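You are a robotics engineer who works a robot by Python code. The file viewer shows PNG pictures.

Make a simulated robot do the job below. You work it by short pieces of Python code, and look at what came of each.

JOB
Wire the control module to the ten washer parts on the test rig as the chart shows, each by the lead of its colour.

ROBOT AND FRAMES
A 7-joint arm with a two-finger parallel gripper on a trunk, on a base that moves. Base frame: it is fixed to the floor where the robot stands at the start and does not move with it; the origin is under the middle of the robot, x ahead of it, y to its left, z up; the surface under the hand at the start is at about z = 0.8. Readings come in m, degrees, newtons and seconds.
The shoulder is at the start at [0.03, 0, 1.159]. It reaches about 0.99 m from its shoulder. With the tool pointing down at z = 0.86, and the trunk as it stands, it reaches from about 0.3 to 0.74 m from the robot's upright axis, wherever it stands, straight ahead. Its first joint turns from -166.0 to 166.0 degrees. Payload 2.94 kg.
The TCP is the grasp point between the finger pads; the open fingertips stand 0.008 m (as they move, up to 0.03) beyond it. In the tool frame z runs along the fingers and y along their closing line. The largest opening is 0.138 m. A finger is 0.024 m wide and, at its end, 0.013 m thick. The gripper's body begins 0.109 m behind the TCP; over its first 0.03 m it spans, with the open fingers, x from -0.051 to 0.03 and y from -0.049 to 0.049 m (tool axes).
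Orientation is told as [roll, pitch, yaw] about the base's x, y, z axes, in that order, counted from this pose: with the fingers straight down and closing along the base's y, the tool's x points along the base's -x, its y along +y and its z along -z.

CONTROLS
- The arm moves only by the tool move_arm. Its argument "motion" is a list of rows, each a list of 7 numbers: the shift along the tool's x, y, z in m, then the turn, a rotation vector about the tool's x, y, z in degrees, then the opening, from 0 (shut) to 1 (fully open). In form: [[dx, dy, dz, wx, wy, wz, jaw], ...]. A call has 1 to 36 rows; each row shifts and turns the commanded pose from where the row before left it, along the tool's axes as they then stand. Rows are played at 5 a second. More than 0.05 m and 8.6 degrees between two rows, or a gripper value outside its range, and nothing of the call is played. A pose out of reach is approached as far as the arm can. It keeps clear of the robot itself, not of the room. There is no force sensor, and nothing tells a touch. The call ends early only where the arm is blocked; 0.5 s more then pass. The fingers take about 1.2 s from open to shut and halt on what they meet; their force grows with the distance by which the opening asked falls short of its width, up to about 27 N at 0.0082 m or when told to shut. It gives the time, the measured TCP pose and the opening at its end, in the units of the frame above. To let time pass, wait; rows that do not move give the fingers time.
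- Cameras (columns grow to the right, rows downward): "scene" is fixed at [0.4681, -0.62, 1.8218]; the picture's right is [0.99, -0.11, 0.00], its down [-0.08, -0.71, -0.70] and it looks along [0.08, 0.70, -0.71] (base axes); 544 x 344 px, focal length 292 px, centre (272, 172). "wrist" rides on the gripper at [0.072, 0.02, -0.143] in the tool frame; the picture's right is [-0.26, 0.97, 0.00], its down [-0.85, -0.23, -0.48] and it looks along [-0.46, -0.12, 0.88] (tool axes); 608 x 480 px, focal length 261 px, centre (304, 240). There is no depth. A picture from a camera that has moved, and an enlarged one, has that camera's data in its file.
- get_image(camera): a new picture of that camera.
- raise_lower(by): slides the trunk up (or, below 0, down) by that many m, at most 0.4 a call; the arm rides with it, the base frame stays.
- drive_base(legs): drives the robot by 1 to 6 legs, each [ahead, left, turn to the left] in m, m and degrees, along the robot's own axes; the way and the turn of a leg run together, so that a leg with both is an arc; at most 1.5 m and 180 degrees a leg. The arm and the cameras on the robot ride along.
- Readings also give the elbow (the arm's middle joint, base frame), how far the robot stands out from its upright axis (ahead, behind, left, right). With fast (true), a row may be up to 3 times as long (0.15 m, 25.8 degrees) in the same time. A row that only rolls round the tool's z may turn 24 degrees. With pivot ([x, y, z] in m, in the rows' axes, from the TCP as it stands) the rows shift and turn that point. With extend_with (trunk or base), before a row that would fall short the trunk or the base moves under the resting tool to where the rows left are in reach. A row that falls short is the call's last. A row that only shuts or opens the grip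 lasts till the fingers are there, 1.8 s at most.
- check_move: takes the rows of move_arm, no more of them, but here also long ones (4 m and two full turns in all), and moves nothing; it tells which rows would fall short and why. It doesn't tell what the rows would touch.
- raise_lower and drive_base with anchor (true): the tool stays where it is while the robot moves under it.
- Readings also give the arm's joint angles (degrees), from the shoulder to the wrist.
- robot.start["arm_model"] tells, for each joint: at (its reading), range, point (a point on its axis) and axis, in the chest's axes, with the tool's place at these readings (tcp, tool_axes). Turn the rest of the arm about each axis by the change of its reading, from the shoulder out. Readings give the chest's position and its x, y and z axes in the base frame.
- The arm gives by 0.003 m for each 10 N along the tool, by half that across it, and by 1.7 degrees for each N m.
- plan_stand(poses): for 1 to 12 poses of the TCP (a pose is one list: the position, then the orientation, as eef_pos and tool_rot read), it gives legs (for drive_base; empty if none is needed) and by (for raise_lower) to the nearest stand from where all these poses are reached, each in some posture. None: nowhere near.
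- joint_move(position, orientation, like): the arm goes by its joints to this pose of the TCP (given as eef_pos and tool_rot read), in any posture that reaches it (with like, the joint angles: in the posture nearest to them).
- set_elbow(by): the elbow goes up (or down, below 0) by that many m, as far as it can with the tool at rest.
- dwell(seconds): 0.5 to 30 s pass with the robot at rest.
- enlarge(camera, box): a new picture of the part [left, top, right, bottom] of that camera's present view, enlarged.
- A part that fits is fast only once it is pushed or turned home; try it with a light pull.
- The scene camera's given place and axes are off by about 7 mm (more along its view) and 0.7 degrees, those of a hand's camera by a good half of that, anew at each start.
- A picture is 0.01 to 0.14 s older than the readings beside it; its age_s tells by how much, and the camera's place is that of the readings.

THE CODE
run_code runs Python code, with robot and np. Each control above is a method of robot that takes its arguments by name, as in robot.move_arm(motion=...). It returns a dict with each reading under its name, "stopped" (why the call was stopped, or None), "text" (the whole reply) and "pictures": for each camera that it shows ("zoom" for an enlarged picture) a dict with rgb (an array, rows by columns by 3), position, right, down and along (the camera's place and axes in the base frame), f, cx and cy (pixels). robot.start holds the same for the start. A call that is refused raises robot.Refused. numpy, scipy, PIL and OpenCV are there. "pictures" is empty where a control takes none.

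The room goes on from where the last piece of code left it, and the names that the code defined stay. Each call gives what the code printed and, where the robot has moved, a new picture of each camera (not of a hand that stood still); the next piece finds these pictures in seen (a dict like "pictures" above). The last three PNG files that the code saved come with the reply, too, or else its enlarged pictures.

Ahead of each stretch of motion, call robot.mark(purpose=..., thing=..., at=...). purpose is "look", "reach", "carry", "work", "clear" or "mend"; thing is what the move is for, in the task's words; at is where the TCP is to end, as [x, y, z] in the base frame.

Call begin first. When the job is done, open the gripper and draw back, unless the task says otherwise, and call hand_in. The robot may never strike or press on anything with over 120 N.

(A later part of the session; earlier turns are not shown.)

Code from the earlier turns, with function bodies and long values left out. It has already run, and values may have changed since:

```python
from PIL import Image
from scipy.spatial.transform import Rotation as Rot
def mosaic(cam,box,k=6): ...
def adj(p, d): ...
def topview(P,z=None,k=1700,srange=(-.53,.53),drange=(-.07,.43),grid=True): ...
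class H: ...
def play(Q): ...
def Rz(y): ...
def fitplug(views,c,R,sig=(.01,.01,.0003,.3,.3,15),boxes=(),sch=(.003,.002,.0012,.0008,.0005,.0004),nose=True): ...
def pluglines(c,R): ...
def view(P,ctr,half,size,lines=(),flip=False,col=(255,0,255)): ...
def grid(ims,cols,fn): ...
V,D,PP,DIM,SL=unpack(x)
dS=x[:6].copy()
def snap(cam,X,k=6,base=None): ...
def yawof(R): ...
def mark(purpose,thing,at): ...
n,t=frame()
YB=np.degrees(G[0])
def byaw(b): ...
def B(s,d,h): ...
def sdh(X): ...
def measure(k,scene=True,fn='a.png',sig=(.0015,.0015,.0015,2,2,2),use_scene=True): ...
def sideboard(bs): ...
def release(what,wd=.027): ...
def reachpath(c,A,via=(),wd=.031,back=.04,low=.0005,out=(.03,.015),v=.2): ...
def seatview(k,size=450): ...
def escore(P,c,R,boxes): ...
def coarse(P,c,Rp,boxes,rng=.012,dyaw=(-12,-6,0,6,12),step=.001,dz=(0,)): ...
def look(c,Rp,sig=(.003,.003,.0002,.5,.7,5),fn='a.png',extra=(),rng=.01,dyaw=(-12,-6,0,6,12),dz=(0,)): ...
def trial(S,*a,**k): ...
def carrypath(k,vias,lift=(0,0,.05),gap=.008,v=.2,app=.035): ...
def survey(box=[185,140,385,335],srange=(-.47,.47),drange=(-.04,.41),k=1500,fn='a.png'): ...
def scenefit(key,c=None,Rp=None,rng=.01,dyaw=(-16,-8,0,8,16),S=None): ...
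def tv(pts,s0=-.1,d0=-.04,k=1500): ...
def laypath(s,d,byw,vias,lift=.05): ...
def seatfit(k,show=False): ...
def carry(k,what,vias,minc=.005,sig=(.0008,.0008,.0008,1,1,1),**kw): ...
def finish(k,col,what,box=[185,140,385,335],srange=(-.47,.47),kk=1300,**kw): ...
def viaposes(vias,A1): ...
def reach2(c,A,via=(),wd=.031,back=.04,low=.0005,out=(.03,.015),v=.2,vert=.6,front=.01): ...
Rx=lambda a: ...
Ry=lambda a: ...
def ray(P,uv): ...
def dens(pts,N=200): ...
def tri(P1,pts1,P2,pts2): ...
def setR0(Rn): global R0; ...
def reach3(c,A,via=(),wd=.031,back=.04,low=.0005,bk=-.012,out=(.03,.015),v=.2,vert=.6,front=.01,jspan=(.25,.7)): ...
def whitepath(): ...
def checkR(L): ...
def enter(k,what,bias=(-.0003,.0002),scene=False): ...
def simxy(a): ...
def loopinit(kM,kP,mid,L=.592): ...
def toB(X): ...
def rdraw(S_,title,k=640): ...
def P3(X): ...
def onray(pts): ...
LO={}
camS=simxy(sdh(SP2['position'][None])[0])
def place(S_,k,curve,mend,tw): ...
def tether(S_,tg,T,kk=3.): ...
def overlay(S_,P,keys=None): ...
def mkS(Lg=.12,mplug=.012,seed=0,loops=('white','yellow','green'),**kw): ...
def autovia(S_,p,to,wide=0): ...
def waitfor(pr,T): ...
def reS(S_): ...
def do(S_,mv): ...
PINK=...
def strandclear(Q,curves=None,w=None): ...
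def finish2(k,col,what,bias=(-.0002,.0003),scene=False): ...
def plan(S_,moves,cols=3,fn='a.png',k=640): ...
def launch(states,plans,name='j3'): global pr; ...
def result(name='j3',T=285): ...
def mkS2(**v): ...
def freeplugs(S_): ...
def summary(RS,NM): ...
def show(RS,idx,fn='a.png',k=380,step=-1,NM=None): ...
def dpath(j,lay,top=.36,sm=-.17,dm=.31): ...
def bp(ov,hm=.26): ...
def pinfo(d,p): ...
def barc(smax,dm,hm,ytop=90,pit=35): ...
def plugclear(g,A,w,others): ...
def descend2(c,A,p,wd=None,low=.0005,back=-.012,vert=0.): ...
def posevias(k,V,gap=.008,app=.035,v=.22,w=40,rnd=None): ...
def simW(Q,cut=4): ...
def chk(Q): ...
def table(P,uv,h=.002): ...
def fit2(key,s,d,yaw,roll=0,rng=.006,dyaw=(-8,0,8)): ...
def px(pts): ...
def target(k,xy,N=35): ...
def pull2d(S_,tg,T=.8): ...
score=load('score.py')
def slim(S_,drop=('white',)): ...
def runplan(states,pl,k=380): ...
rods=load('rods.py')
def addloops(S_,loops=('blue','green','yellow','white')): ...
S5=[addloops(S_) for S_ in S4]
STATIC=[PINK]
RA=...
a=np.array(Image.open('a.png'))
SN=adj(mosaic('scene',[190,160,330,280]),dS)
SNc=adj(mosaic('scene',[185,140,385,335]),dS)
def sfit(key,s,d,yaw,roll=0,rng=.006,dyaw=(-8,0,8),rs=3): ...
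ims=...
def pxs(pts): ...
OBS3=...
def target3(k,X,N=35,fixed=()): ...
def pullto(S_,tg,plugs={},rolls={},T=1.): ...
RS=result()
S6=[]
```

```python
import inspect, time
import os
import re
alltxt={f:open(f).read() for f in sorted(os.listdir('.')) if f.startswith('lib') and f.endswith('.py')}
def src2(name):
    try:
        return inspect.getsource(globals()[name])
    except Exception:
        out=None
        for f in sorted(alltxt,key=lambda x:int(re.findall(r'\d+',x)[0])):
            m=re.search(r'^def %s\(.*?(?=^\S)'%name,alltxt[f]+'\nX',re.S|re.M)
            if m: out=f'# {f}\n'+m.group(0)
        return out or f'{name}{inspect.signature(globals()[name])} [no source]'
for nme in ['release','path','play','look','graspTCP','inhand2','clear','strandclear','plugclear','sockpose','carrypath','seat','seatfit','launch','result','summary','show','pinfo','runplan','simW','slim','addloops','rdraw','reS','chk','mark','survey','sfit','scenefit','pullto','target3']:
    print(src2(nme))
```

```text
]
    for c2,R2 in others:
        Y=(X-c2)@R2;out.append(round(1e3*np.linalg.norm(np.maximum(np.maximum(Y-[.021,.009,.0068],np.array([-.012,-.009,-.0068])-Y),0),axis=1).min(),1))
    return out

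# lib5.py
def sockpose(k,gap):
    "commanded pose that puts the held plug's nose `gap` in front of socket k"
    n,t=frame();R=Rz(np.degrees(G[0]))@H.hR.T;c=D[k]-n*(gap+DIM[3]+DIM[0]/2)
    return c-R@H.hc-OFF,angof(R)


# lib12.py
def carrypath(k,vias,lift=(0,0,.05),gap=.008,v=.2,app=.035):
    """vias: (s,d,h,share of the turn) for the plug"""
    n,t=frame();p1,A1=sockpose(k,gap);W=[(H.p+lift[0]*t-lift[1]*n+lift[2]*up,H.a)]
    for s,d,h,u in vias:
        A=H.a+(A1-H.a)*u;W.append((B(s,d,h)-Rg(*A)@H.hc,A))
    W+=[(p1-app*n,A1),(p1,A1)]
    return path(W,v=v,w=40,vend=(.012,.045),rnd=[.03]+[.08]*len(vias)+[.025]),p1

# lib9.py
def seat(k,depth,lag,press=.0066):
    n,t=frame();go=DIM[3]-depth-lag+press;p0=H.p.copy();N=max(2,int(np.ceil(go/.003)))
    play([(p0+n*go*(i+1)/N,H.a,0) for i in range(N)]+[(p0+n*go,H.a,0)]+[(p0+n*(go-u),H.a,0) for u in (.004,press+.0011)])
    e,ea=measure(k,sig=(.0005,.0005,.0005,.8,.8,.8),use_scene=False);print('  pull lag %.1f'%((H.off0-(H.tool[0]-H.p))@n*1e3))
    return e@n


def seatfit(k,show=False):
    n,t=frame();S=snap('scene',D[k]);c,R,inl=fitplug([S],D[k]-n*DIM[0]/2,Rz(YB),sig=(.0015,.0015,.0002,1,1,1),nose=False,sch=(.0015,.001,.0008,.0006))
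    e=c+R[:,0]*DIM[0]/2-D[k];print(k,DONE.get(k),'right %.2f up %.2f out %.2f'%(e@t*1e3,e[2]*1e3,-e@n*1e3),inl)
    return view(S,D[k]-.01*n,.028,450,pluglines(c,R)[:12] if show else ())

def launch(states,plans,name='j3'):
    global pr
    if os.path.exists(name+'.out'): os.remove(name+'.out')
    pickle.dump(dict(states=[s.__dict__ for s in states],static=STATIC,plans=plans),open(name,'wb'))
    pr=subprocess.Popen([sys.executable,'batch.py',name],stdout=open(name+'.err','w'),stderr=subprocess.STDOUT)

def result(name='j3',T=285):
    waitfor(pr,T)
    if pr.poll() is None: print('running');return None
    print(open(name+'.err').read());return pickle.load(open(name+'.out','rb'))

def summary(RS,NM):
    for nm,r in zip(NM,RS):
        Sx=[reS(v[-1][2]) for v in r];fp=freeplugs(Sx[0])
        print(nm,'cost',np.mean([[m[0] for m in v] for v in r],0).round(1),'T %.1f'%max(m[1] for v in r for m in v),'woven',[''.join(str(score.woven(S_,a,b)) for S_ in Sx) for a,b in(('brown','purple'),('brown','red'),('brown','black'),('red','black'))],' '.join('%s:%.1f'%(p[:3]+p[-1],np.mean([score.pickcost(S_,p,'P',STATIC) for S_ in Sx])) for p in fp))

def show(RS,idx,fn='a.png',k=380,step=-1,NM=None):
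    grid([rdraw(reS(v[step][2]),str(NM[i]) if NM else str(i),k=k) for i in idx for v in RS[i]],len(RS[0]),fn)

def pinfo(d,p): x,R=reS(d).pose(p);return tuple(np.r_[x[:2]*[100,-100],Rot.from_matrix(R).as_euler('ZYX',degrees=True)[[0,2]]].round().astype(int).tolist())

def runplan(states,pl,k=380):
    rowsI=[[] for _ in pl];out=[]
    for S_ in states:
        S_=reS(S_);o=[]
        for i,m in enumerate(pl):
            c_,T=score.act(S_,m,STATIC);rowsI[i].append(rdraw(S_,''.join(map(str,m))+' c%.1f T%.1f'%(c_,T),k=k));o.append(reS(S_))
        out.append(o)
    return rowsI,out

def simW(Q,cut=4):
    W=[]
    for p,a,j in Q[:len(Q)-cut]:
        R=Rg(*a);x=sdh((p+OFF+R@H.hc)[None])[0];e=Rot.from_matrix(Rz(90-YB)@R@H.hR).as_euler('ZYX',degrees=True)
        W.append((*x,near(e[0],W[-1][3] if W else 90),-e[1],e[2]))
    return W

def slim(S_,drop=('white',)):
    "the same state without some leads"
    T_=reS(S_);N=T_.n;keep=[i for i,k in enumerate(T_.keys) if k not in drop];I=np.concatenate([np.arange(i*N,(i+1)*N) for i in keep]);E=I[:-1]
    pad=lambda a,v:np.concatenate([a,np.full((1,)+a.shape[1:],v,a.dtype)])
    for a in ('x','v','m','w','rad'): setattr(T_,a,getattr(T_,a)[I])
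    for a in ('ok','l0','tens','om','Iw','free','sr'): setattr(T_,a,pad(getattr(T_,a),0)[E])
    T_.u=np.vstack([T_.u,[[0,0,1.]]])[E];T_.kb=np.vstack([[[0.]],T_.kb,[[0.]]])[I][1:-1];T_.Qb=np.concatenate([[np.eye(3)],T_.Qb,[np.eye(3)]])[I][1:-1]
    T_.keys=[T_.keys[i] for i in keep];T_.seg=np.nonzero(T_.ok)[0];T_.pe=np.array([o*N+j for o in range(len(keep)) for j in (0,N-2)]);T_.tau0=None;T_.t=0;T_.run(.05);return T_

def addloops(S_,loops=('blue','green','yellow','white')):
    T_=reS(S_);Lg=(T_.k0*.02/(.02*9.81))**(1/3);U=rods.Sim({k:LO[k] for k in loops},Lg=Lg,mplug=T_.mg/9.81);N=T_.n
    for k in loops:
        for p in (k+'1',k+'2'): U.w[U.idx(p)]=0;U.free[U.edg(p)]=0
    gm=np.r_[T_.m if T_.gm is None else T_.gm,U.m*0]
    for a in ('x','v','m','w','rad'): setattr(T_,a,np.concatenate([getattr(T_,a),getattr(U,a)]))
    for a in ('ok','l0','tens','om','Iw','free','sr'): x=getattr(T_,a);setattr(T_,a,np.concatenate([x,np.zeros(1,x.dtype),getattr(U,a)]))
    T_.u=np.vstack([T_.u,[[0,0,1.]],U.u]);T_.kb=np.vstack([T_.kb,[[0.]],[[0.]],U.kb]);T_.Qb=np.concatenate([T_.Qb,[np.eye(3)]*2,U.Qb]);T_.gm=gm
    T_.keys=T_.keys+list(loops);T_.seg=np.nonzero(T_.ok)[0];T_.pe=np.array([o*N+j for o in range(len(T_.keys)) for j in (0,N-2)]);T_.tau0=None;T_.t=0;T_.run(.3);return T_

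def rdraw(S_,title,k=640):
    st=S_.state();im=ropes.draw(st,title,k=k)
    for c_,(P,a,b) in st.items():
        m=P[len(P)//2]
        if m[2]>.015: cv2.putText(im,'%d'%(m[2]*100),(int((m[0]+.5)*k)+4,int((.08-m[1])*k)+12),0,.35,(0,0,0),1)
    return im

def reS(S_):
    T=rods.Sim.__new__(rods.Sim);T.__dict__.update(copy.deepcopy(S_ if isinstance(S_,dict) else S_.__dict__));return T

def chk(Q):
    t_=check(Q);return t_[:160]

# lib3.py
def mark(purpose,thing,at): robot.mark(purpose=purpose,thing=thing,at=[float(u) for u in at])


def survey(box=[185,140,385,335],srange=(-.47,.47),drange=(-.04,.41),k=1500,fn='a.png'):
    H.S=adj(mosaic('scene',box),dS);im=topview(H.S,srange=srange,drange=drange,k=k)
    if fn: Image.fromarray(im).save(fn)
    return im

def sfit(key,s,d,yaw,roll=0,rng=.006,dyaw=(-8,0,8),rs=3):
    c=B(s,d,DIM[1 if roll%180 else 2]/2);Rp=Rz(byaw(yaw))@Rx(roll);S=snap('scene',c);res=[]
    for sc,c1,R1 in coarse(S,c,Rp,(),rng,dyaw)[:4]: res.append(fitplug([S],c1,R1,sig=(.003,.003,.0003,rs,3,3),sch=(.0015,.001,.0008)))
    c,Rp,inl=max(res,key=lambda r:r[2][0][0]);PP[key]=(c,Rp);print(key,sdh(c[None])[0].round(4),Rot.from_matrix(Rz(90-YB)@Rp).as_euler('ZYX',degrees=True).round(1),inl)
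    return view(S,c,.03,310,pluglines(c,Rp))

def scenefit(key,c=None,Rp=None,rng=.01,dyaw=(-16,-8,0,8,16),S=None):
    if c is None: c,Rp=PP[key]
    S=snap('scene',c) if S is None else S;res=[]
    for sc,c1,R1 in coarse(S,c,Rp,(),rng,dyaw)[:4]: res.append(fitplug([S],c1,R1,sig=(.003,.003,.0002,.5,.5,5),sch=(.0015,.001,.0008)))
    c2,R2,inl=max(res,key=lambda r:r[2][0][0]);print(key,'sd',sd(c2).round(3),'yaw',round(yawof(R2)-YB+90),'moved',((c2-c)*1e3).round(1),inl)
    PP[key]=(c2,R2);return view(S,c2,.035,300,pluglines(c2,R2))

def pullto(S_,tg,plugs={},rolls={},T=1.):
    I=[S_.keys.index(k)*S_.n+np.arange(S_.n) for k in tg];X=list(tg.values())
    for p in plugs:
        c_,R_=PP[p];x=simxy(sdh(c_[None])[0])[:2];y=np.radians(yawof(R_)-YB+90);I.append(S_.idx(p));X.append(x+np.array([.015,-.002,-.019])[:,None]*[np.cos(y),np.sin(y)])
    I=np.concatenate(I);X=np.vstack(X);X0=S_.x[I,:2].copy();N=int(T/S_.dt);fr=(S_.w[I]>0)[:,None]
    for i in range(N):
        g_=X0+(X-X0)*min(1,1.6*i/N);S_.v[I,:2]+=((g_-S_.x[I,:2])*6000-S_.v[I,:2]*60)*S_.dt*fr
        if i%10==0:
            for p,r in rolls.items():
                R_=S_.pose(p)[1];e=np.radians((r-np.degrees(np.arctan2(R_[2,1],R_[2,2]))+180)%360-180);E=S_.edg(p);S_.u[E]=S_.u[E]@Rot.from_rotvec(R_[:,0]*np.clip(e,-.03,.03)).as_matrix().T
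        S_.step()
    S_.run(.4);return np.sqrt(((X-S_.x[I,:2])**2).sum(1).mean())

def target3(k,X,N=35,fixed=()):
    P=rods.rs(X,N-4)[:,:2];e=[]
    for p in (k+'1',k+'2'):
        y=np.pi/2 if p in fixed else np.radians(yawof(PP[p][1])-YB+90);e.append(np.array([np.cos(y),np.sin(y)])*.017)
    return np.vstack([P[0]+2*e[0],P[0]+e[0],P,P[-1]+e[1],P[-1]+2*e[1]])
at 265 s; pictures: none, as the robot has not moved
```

```python
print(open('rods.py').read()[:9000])
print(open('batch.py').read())
im=survey()
grid([rdraw(S_,str(i),k=600) for i,S_ in enumerate(S6)],3,'b.png')
```

```text
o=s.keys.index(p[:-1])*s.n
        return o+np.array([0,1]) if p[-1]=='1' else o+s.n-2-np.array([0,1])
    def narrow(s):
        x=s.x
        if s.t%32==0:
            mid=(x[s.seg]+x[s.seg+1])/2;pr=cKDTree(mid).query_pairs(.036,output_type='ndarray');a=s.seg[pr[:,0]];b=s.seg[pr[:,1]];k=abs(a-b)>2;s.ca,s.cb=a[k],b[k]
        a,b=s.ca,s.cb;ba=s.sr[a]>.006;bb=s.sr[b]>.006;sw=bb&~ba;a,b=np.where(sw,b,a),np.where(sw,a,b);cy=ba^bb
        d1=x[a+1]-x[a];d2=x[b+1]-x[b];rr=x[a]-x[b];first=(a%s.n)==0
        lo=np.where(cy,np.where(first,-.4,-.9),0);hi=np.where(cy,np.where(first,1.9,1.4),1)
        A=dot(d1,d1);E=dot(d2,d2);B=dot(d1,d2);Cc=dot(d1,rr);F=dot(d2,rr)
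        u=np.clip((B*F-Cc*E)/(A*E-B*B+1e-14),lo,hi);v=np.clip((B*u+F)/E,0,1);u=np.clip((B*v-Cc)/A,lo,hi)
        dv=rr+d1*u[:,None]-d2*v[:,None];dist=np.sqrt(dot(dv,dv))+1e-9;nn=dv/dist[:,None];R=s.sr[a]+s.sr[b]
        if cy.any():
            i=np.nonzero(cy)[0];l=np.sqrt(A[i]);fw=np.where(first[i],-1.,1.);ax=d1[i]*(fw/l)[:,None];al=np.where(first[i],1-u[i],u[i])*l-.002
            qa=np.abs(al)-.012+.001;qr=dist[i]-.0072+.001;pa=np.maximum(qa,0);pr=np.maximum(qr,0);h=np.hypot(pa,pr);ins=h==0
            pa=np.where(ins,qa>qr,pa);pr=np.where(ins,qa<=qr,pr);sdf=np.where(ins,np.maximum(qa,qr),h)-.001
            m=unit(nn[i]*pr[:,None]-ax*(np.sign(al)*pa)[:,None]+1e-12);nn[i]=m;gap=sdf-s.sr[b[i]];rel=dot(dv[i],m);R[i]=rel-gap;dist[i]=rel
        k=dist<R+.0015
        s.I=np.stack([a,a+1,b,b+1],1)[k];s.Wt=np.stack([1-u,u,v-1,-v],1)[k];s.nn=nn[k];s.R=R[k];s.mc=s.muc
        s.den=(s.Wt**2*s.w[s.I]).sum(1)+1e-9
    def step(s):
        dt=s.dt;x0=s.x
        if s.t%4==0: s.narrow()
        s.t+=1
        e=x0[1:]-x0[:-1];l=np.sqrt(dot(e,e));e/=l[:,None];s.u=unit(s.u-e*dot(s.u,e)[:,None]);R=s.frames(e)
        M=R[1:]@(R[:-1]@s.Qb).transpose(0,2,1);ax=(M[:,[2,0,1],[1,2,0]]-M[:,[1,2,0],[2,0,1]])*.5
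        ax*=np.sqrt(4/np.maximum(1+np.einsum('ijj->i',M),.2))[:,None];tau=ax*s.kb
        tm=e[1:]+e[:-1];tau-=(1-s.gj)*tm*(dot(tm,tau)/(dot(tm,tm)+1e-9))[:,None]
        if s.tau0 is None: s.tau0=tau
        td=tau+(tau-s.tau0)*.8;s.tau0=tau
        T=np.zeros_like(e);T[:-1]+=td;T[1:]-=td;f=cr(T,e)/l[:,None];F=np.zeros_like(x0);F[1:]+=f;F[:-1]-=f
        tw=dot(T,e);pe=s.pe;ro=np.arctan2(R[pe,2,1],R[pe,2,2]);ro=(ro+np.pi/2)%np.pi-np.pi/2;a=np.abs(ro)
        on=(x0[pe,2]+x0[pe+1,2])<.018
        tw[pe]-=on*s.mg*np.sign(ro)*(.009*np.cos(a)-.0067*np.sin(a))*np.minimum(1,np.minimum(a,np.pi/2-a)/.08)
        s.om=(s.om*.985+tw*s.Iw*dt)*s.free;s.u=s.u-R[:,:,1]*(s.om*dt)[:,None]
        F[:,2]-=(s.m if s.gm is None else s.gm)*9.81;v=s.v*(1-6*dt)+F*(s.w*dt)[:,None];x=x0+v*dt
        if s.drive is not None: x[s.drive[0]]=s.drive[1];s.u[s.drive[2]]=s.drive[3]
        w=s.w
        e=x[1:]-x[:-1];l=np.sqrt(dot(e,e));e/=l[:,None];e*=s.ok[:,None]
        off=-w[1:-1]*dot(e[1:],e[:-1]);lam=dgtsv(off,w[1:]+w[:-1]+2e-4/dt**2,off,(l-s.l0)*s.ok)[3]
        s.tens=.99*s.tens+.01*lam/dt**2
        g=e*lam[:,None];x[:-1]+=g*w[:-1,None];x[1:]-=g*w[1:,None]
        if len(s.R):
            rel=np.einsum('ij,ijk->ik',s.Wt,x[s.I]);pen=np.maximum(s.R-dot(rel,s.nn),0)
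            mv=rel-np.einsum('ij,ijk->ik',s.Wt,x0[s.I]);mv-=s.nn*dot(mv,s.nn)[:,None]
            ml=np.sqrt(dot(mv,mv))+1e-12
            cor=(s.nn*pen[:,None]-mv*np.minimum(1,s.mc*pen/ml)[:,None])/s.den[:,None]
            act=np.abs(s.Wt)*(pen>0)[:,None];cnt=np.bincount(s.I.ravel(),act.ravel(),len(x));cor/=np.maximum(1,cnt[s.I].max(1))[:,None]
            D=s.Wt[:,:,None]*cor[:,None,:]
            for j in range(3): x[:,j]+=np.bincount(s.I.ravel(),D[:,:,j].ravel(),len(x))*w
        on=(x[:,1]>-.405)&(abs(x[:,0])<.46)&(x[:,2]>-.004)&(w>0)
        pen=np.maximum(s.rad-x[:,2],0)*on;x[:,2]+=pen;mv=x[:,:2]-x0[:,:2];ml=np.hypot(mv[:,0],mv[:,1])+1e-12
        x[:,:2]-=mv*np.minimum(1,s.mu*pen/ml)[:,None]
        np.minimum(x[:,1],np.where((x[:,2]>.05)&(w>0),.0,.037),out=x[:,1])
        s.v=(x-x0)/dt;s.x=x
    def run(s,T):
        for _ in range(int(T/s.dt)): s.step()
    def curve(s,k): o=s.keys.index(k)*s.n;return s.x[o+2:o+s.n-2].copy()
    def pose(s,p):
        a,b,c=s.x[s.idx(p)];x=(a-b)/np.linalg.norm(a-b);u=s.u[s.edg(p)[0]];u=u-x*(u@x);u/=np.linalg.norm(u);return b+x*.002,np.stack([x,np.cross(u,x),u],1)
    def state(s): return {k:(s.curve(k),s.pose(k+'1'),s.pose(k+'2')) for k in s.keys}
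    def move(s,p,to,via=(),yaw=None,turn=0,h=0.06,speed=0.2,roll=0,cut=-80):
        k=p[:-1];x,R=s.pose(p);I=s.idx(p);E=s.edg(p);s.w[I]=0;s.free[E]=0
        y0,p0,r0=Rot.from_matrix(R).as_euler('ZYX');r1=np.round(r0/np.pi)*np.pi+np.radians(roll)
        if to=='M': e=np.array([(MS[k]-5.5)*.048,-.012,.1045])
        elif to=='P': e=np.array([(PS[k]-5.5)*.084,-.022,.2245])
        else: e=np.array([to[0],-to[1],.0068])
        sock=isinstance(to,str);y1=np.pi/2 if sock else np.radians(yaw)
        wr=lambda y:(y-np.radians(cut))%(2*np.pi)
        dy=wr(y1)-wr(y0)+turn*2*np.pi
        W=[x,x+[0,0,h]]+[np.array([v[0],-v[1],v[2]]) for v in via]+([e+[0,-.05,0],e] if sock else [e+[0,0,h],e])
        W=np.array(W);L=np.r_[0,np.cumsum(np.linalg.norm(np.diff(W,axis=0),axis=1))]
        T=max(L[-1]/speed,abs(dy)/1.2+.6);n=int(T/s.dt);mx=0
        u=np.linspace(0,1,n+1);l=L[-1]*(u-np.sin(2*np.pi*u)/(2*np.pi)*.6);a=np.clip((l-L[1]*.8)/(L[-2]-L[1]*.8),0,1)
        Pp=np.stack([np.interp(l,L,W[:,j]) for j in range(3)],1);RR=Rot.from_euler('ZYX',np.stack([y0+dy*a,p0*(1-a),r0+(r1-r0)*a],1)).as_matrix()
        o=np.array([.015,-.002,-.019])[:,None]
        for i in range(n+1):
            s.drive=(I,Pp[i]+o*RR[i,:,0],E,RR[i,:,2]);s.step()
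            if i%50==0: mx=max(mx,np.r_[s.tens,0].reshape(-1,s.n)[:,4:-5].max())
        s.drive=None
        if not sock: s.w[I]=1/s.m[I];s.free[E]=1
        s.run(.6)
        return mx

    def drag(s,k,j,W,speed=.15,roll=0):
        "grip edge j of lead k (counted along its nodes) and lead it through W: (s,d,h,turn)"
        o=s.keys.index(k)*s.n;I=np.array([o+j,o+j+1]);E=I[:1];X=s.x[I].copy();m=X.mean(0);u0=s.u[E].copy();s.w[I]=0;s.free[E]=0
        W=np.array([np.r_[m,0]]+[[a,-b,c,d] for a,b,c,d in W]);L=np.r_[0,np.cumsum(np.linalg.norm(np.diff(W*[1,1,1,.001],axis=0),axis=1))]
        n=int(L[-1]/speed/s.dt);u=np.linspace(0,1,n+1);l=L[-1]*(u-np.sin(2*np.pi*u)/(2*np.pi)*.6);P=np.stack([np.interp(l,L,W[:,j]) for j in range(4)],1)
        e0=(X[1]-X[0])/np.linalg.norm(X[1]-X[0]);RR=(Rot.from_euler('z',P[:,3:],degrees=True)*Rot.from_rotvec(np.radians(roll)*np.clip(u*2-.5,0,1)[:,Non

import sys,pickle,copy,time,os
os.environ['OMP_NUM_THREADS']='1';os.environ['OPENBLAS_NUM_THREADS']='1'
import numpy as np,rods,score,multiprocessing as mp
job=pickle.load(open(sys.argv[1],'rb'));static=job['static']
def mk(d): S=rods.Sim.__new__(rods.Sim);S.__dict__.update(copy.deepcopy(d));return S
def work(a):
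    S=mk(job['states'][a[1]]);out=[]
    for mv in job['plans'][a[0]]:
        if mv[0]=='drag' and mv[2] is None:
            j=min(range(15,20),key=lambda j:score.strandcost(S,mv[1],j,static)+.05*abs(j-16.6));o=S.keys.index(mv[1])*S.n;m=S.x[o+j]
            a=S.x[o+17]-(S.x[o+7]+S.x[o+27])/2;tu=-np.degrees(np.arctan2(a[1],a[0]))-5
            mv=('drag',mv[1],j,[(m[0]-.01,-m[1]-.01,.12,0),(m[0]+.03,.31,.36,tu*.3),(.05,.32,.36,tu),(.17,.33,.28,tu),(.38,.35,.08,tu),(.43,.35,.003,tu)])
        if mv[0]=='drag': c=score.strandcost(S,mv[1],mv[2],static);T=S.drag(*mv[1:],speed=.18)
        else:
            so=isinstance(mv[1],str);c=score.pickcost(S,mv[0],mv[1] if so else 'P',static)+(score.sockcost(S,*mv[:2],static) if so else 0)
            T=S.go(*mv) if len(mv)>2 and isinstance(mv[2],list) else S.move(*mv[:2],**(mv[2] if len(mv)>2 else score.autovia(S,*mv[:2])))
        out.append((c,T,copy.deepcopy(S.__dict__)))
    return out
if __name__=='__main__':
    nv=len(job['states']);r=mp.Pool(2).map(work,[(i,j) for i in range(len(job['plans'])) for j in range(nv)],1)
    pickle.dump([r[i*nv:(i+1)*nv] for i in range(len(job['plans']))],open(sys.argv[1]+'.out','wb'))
at 265 s; pictures: a.png, b.png
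```

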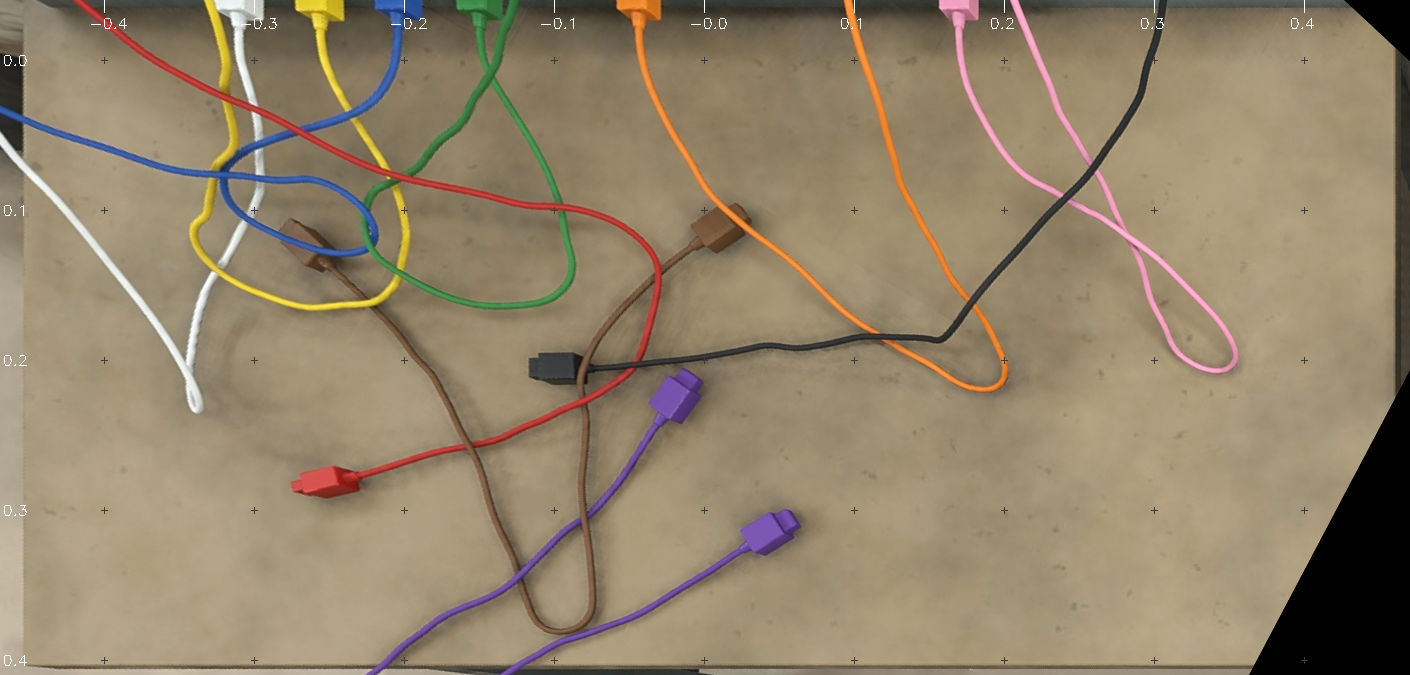

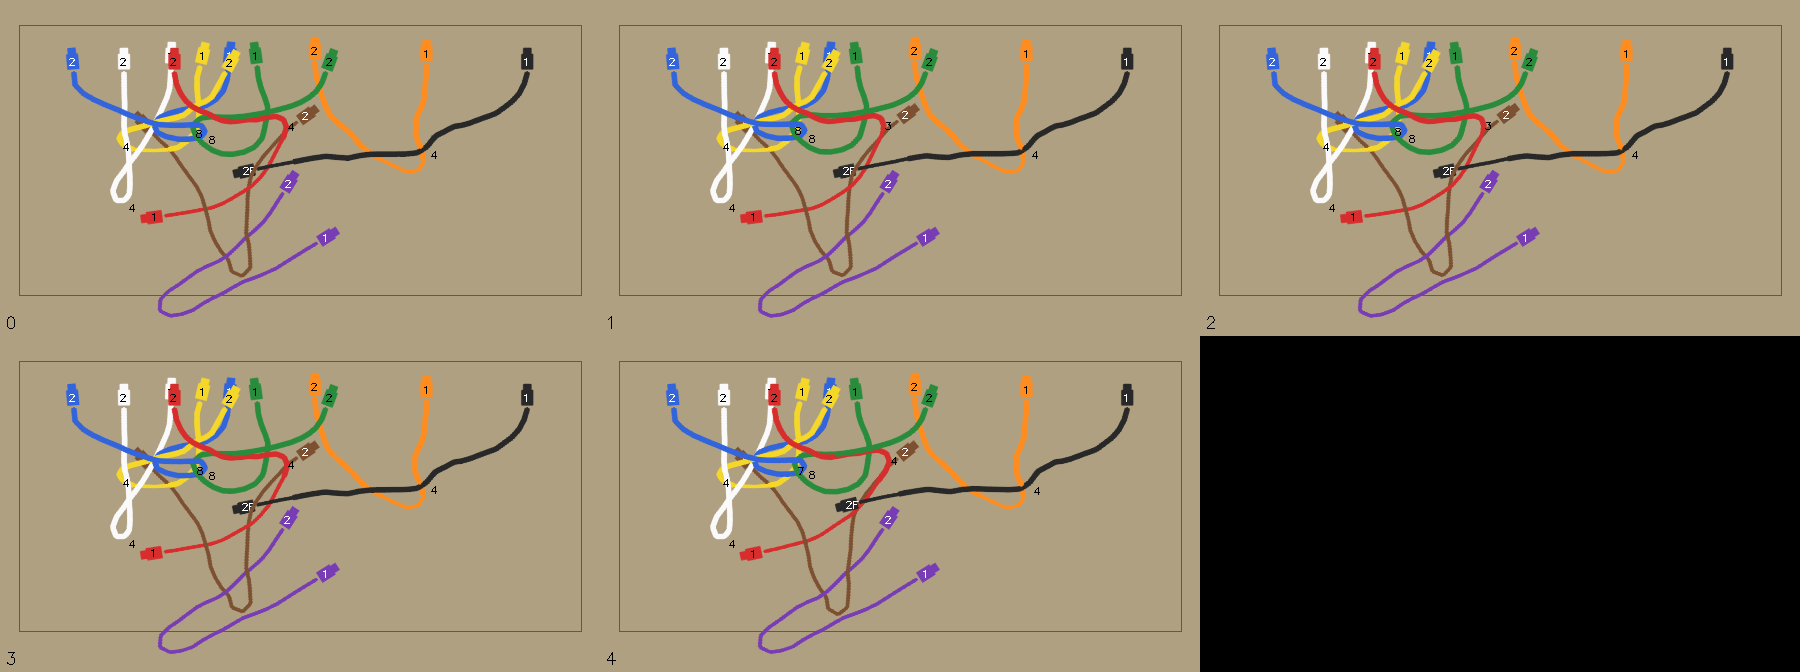

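```python
import pickle, subprocess, sys, copy, score, rods
print(os.cpu_count(), S6[0].keys, S6[0].n, list(LO.keys()))
for S_ in S6: print([score.cross(S_,a,b) for a,b in (('brown','purple'),('brown','red'),('brown','black'),('red','black'))], [(p,round(score.pickcost(S_,p,'M',STATIC),1)) for p in ('red1','black2','brown1','brown2','purple1','purple2')])
t0=time.time();T_=reS(S6[0]);T_.run(.5);print(time.time()-t0)
T_=slim(S6[0],drop=('white','blue','yellow'));t0=time.time();T_.run(.5);print(time.time()-t0)
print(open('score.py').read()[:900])
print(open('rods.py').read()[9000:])
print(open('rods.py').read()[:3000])
```

```text
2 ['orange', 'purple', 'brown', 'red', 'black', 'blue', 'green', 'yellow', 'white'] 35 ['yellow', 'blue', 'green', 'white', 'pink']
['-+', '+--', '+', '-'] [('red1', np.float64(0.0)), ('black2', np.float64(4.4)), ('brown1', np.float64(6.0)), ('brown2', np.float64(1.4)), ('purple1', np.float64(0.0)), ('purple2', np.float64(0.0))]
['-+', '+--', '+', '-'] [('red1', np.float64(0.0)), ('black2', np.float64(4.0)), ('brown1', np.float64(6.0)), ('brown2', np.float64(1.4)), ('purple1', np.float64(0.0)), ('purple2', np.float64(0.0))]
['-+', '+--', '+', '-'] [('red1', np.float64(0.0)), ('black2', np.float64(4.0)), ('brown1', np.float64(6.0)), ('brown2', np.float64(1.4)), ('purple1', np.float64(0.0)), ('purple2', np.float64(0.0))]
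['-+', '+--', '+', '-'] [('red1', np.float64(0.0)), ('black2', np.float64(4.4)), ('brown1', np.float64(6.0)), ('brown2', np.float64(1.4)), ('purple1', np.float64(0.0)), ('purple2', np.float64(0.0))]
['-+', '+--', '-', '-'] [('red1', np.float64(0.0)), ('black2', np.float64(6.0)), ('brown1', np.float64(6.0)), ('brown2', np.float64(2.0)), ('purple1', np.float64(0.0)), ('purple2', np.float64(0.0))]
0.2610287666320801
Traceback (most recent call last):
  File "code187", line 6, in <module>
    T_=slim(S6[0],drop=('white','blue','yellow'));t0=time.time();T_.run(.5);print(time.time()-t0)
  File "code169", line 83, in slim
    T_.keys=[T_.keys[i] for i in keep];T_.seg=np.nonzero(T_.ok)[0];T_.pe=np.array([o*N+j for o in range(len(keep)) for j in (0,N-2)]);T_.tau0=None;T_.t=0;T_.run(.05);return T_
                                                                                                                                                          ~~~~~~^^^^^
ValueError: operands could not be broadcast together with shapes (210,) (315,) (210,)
at 265 s; pictures: none, as the robot has not moved
```

```python
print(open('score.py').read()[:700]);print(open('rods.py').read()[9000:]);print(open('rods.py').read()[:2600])
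job=dict(states=[S_.__dict__ for S_ in S6[:4]],static=[PINK],leads=['red','black','brown','purple'],done=[('red2','P'),('black1','P')],maxc=20,width=6,dw=2,nM=0)
pickle.dump(job,open('s7','wb'))
pr=subprocess.Popen([sys.executable,'search2.py','s7'],stdout=open('s7.err','w'),stderr=subprocess.STDOUT)
waitfor(pr,280);print(open('s7.err').read());print(open('s7.log').read())
```

```text
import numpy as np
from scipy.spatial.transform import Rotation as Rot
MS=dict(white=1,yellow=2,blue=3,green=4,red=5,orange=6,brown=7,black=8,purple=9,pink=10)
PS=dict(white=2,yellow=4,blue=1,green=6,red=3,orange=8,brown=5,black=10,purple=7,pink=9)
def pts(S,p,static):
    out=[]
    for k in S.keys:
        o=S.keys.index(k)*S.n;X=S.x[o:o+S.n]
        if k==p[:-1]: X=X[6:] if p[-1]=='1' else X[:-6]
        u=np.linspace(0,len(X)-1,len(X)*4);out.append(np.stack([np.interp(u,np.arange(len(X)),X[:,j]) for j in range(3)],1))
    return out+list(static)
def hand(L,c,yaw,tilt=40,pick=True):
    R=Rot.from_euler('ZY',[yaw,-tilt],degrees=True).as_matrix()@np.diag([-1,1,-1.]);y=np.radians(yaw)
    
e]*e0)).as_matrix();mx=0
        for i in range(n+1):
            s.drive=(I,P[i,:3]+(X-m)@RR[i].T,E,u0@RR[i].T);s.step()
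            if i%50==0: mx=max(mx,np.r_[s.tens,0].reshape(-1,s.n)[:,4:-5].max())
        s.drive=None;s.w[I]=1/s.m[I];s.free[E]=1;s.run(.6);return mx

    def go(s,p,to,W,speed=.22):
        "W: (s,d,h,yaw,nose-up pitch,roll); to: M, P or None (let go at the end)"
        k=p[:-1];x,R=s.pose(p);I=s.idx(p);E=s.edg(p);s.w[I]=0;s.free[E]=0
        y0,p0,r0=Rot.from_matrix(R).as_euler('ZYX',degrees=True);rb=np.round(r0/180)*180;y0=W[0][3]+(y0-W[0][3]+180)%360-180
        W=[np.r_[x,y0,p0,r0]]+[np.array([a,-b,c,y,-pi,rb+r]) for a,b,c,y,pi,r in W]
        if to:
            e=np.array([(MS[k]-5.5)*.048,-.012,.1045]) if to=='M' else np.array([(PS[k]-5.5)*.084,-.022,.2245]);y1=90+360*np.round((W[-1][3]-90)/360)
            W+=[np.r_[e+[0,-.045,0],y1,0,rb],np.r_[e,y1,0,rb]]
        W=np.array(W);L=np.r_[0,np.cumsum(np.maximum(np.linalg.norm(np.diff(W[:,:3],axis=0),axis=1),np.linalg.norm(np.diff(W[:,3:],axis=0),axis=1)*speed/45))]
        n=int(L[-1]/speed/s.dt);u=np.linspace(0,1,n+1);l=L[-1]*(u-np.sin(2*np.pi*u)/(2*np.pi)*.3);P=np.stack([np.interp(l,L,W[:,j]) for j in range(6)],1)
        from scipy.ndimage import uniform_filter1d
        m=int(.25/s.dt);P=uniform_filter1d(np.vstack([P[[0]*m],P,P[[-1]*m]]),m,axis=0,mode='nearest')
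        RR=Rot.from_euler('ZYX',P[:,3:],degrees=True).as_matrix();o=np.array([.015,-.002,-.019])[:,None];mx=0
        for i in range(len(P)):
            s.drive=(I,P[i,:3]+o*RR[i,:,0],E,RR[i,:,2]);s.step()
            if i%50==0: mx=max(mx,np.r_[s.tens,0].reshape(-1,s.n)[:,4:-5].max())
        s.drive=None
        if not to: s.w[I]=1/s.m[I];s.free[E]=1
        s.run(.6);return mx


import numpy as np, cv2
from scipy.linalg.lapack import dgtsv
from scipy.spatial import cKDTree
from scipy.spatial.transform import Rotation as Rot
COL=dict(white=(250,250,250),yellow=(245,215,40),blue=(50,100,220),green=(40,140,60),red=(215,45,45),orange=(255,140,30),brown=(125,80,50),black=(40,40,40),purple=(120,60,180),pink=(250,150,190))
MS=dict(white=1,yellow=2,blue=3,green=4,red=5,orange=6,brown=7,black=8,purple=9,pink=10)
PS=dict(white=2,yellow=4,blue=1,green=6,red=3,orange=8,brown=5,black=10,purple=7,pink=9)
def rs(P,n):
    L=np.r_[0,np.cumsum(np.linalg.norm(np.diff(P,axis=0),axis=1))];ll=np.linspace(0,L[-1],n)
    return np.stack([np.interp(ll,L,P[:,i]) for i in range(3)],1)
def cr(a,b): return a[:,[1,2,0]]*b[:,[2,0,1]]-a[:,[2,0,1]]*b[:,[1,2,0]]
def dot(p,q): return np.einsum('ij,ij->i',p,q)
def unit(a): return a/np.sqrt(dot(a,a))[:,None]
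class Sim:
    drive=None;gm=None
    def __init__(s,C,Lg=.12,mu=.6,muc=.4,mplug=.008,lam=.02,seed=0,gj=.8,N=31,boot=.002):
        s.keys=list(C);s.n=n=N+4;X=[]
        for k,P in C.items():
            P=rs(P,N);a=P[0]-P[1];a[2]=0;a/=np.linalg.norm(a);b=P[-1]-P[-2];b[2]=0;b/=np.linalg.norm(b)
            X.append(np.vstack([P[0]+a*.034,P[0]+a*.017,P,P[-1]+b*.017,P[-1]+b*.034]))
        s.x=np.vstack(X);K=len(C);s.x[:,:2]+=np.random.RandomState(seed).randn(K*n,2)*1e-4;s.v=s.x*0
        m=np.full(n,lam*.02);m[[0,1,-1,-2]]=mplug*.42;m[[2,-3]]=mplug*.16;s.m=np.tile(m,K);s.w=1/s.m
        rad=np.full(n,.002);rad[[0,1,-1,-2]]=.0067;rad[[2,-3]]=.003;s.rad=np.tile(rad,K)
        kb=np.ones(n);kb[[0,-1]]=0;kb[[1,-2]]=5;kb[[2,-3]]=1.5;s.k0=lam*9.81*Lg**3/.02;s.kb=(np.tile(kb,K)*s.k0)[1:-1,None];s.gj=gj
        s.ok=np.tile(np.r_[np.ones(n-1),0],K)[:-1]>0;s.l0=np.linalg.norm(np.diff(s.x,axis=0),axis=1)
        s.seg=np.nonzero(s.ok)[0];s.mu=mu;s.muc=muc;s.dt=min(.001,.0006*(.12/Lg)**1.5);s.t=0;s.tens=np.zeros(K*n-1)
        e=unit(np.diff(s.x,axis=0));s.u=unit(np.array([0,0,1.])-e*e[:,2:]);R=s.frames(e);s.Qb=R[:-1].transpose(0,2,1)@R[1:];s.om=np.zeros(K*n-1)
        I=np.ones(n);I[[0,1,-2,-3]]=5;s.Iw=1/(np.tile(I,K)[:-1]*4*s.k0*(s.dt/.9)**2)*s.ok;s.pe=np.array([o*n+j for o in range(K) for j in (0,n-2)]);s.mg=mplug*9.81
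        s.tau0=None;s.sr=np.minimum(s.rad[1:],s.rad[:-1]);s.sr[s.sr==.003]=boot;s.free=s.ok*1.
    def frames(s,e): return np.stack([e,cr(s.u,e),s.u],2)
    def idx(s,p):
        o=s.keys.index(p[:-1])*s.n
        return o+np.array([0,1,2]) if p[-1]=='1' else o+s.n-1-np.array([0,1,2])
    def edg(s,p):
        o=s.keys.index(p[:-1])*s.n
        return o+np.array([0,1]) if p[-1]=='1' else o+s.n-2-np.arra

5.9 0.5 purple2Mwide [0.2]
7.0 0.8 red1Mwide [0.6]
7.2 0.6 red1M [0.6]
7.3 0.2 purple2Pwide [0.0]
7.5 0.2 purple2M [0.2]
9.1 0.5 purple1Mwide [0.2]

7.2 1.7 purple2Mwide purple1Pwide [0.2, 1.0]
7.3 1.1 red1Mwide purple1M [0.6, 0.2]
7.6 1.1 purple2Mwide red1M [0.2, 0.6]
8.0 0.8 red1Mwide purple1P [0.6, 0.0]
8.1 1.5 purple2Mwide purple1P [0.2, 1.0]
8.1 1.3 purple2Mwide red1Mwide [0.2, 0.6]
at 265 s; pictures: none, as the robot has not moved
```

```python
waitfor(pr,288);print(open('s7.log').read()[-1500:])
```

```text
[0.2, 1.0, 0.2, 0.6]
7.4 3.0 purple2Mwide purple1Pwide brown1Mhi red1Mhi [0.2, 1.0, 0.2, 0.6]
8.4 3.6 red1Mwide purple1M dapex(0.38,) purple2Phi brown2M [0.6, 0.2, 0.0, 0.0, 1.0]
8.4 3.6 red1Mwide purple1M dapex(0.38,) purple2Phi brown2P [0.6, 0.2, 0.0, 0.0, 1.0]
8.4 3.3 red1Mwide purple1M dapex(0.38,) purple2P brown2M [0.6, 0.2, 0.0, 0.0, 1.0]
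9.0 3.3 red1Mwide purple1M dapex(0.38,) purple2P brown2P [0.6, 0.2, 0.0, 0.0, 1.0]

7.9 5.1 purple2Mwide purple1Pwide brown1Mhi red1Mhi brown2Pwide [0.2, 1.0, 0.2, 0.6, 1.8]
8.0 6.6 purple2Mwide purple1Pwide brown1M red1Mhi dblack(0.3,0.33) black2M [0.2, 1.0, 0.2, 0.6, 1.9, 0.8]
8.2 4.7 purple2Mwide purple1Pwide brown1M red1Mhi brown2P [0.2, 1.0, 0.2, 0.6, 2.0]
8.2 6.8 purple2Mwide purple1Pwide brown1M red1Mhi dblack(0.3,0.33) black2Mhi [0.2, 1.0, 0.2, 0.6, 1.9, 0.8]
8.9 8.2 purple2Mwide purple1Pwide brown1M red1Mhi dblack(0.3,0.33) brown2P [0.2, 1.0, 0.2, 0.6, 1.9, 2.5]
9.1 8.5 purple2Mwide purple1Pwide brown1M red1Mhi dblack(0.3,0.33) brown2Pwide [0.2, 1.0, 0.2, 0.6, 1.9, 2.5]

8.8 8.8 purple2Mwide purple1Pwide brown1M red1Mhi dblack(0.3,0.33) brown2P black2M [0.2, 1.0, 0.2, 0.6, 1.9, 2.5, 0.6]
9.1 9.1 purple2Mwide purple1Pwide brown1M red1Mhi dblack(0.3,0.33) brown2Pwide black2M [0.2, 1.0, 0.2, 0.6, 1.9, 2.5, 0.6]
12.0 12.0 purple2Mwide purple1Pwide brown1Mhi red1Mhi brown2Pwide black2Mhi [0.2, 1.0, 0.2, 0.6, 1.8, 6.7]
12.7 12.7 purple2Mwide purple1Pwide brown1Mhi red1Mhi brown2Pwide black2Mwide [0.2, 1.0, 0.2, 0.6, 1.8, 6.7]

END
at 265 s; pictures: none, as the robot has not moved
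```

```python
waitfor(pr,288); print(open('s7.log').read()[-2200:])
```

```text
0.2]
9.1 0.5 purple1Mwide [0.2]

7.2 1.7 purple2Mwide purple1Pwide [0.2, 1.0]
7.3 1.1 red1Mwide purple1M [0.6, 0.2]
7.6 1.1 purple2Mwide red1M [0.2, 0.6]
8.0 0.8 red1Mwide purple1P [0.6, 0.0]
8.1 1.5 purple2Mwide purple1P [0.2, 1.0]
8.1 1.3 purple2Mwide red1Mwide [0.2, 0.6]

7.2 2.6 red1Mwide purple1M dapex(0.38,) purple2Phi [0.6, 0.2, 0.0, 0.0]
7.5 1.9 purple2Mwide purple1Pwide brown1M [0.2, 1.0, 0.2]
7.5 2.3 red1Mwide purple1M dapex(0.38,) purple2P [0.6, 0.2, 0.0, 0.0]
7.7 2.2 purple2Mwide purple1Pwide brown1Mhi [0.2, 1.0, 0.2]
7.9 2.6 purple2Mwide purple1Pwide red1Mhi [0.2, 1.0, 0.6]
8.0 2.3 purple2Mwide purple1Pwide red1M [0.2, 1.0, 0.6]

7.3 2.8 purple2Mwide purple1Pwide brown1M red1Mhi [0.2, 1.0, 0.2, 0.6]
7.4 3.0 purple2Mwide purple1Pwide brown1Mhi red1Mhi [0.2, 1.0, 0.2, 0.6]
8.4 3.6 red1Mwide purple1M dapex(0.38,) purple2Phi brown2M [0.6, 0.2, 0.0, 0.0, 1.0]
8.4 3.6 red1Mwide purple1M dapex(0.38,) purple2Phi brown2P [0.6, 0.2, 0.0, 0.0, 1.0]
8.4 3.3 red1Mwide purple1M dapex(0.38,) purple2P brown2M [0.6, 0.2, 0.0, 0.0, 1.0]
9.0 3.3 red1Mwide purple1M dapex(0.38,) purple2P brown2P [0.6, 0.2, 0.0, 0.0, 1.0]

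7.9 5.1 purple2Mwide purple1Pwide brown1Mhi red1Mhi brown2Pwide [0.2, 1.0, 0.2, 0.6, 1.8]
8.0 6.6 purple2Mwide purple1Pwide brown1M red1Mhi dblack(0.3,0.33) black2M [0.2, 1.0, 0.2, 0.6, 1.9, 0.8]
8.2 4.7 purple2Mwide purple1Pwide brown1M red1Mhi brown2P [0.2, 1.0, 0.2, 0.6, 2.0]
8.2 6.8 purple2Mwide purple1Pwide brown1M red1Mhi dblack(0.3,0.33) black2Mhi [0.2, 1.0, 0.2, 0.6, 1.9, 0.8]
8.9 8.2 purple2Mwide purple1Pwide brown1M red1Mhi dblack(0.3,0.33) brown2P [0.2, 1.0, 0.2, 0.6, 1.9, 2.5]
9.1 8.5 purple2Mwide purple1Pwide brown1M red1Mhi dblack(0.3,0.33) brown2Pwide [0.2, 1.0, 0.2, 0.6, 1.9, 2.5]

8.8 8.8 purple2Mwide purple1Pwide brown1M red1Mhi dblack(0.3,0.33) brown2P black2M [0.2, 1.0, 0.2, 0.6, 1.9, 2.5, 0.6]
9.1 9.1 purple2Mwide purple1Pwide brown1M red1Mhi dblack(0.3,0.33) brown2Pwide black2M [0.2, 1.0, 0.2, 0.6, 1.9, 2.5, 0.6]
12.0 12.0 purple2Mwide purple1Pwide brown1Mhi red1Mhi brown2Pwide black2Mhi [0.2, 1.0, 0.2, 0.6, 1.8, 6.7]
12.7 12.7 purple2Mwide purple1Pwide brown1Mhi red1Mhi brown2Pwide black2Mwide [0.2, 1.0, 0.2, 0.6, 1.8, 6.7]

END

at 265 s; pictures: none, as the robot has not moved
```

```python
STATIC=[PINK]
pl=[('purple2','M','wide'),('purple1','P','wide'),('brown1','M'),('red1','M','hi')]
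rowsI,out=runplan(S6[:4],pl,k=470)
grid([im for r in rowsI for im in r],4,'a.png')
pl=[('red1','M','wide'),('purple1','M'),('dapex',(.38,)),('purple2','P','hi')]
rowsI,out2=runplan(S6[:4],pl,k=470)
grid([im for r in rowsI for im in r],4,'b.png')
```

```text
at 265 s; pictures: a.png, b.png
```

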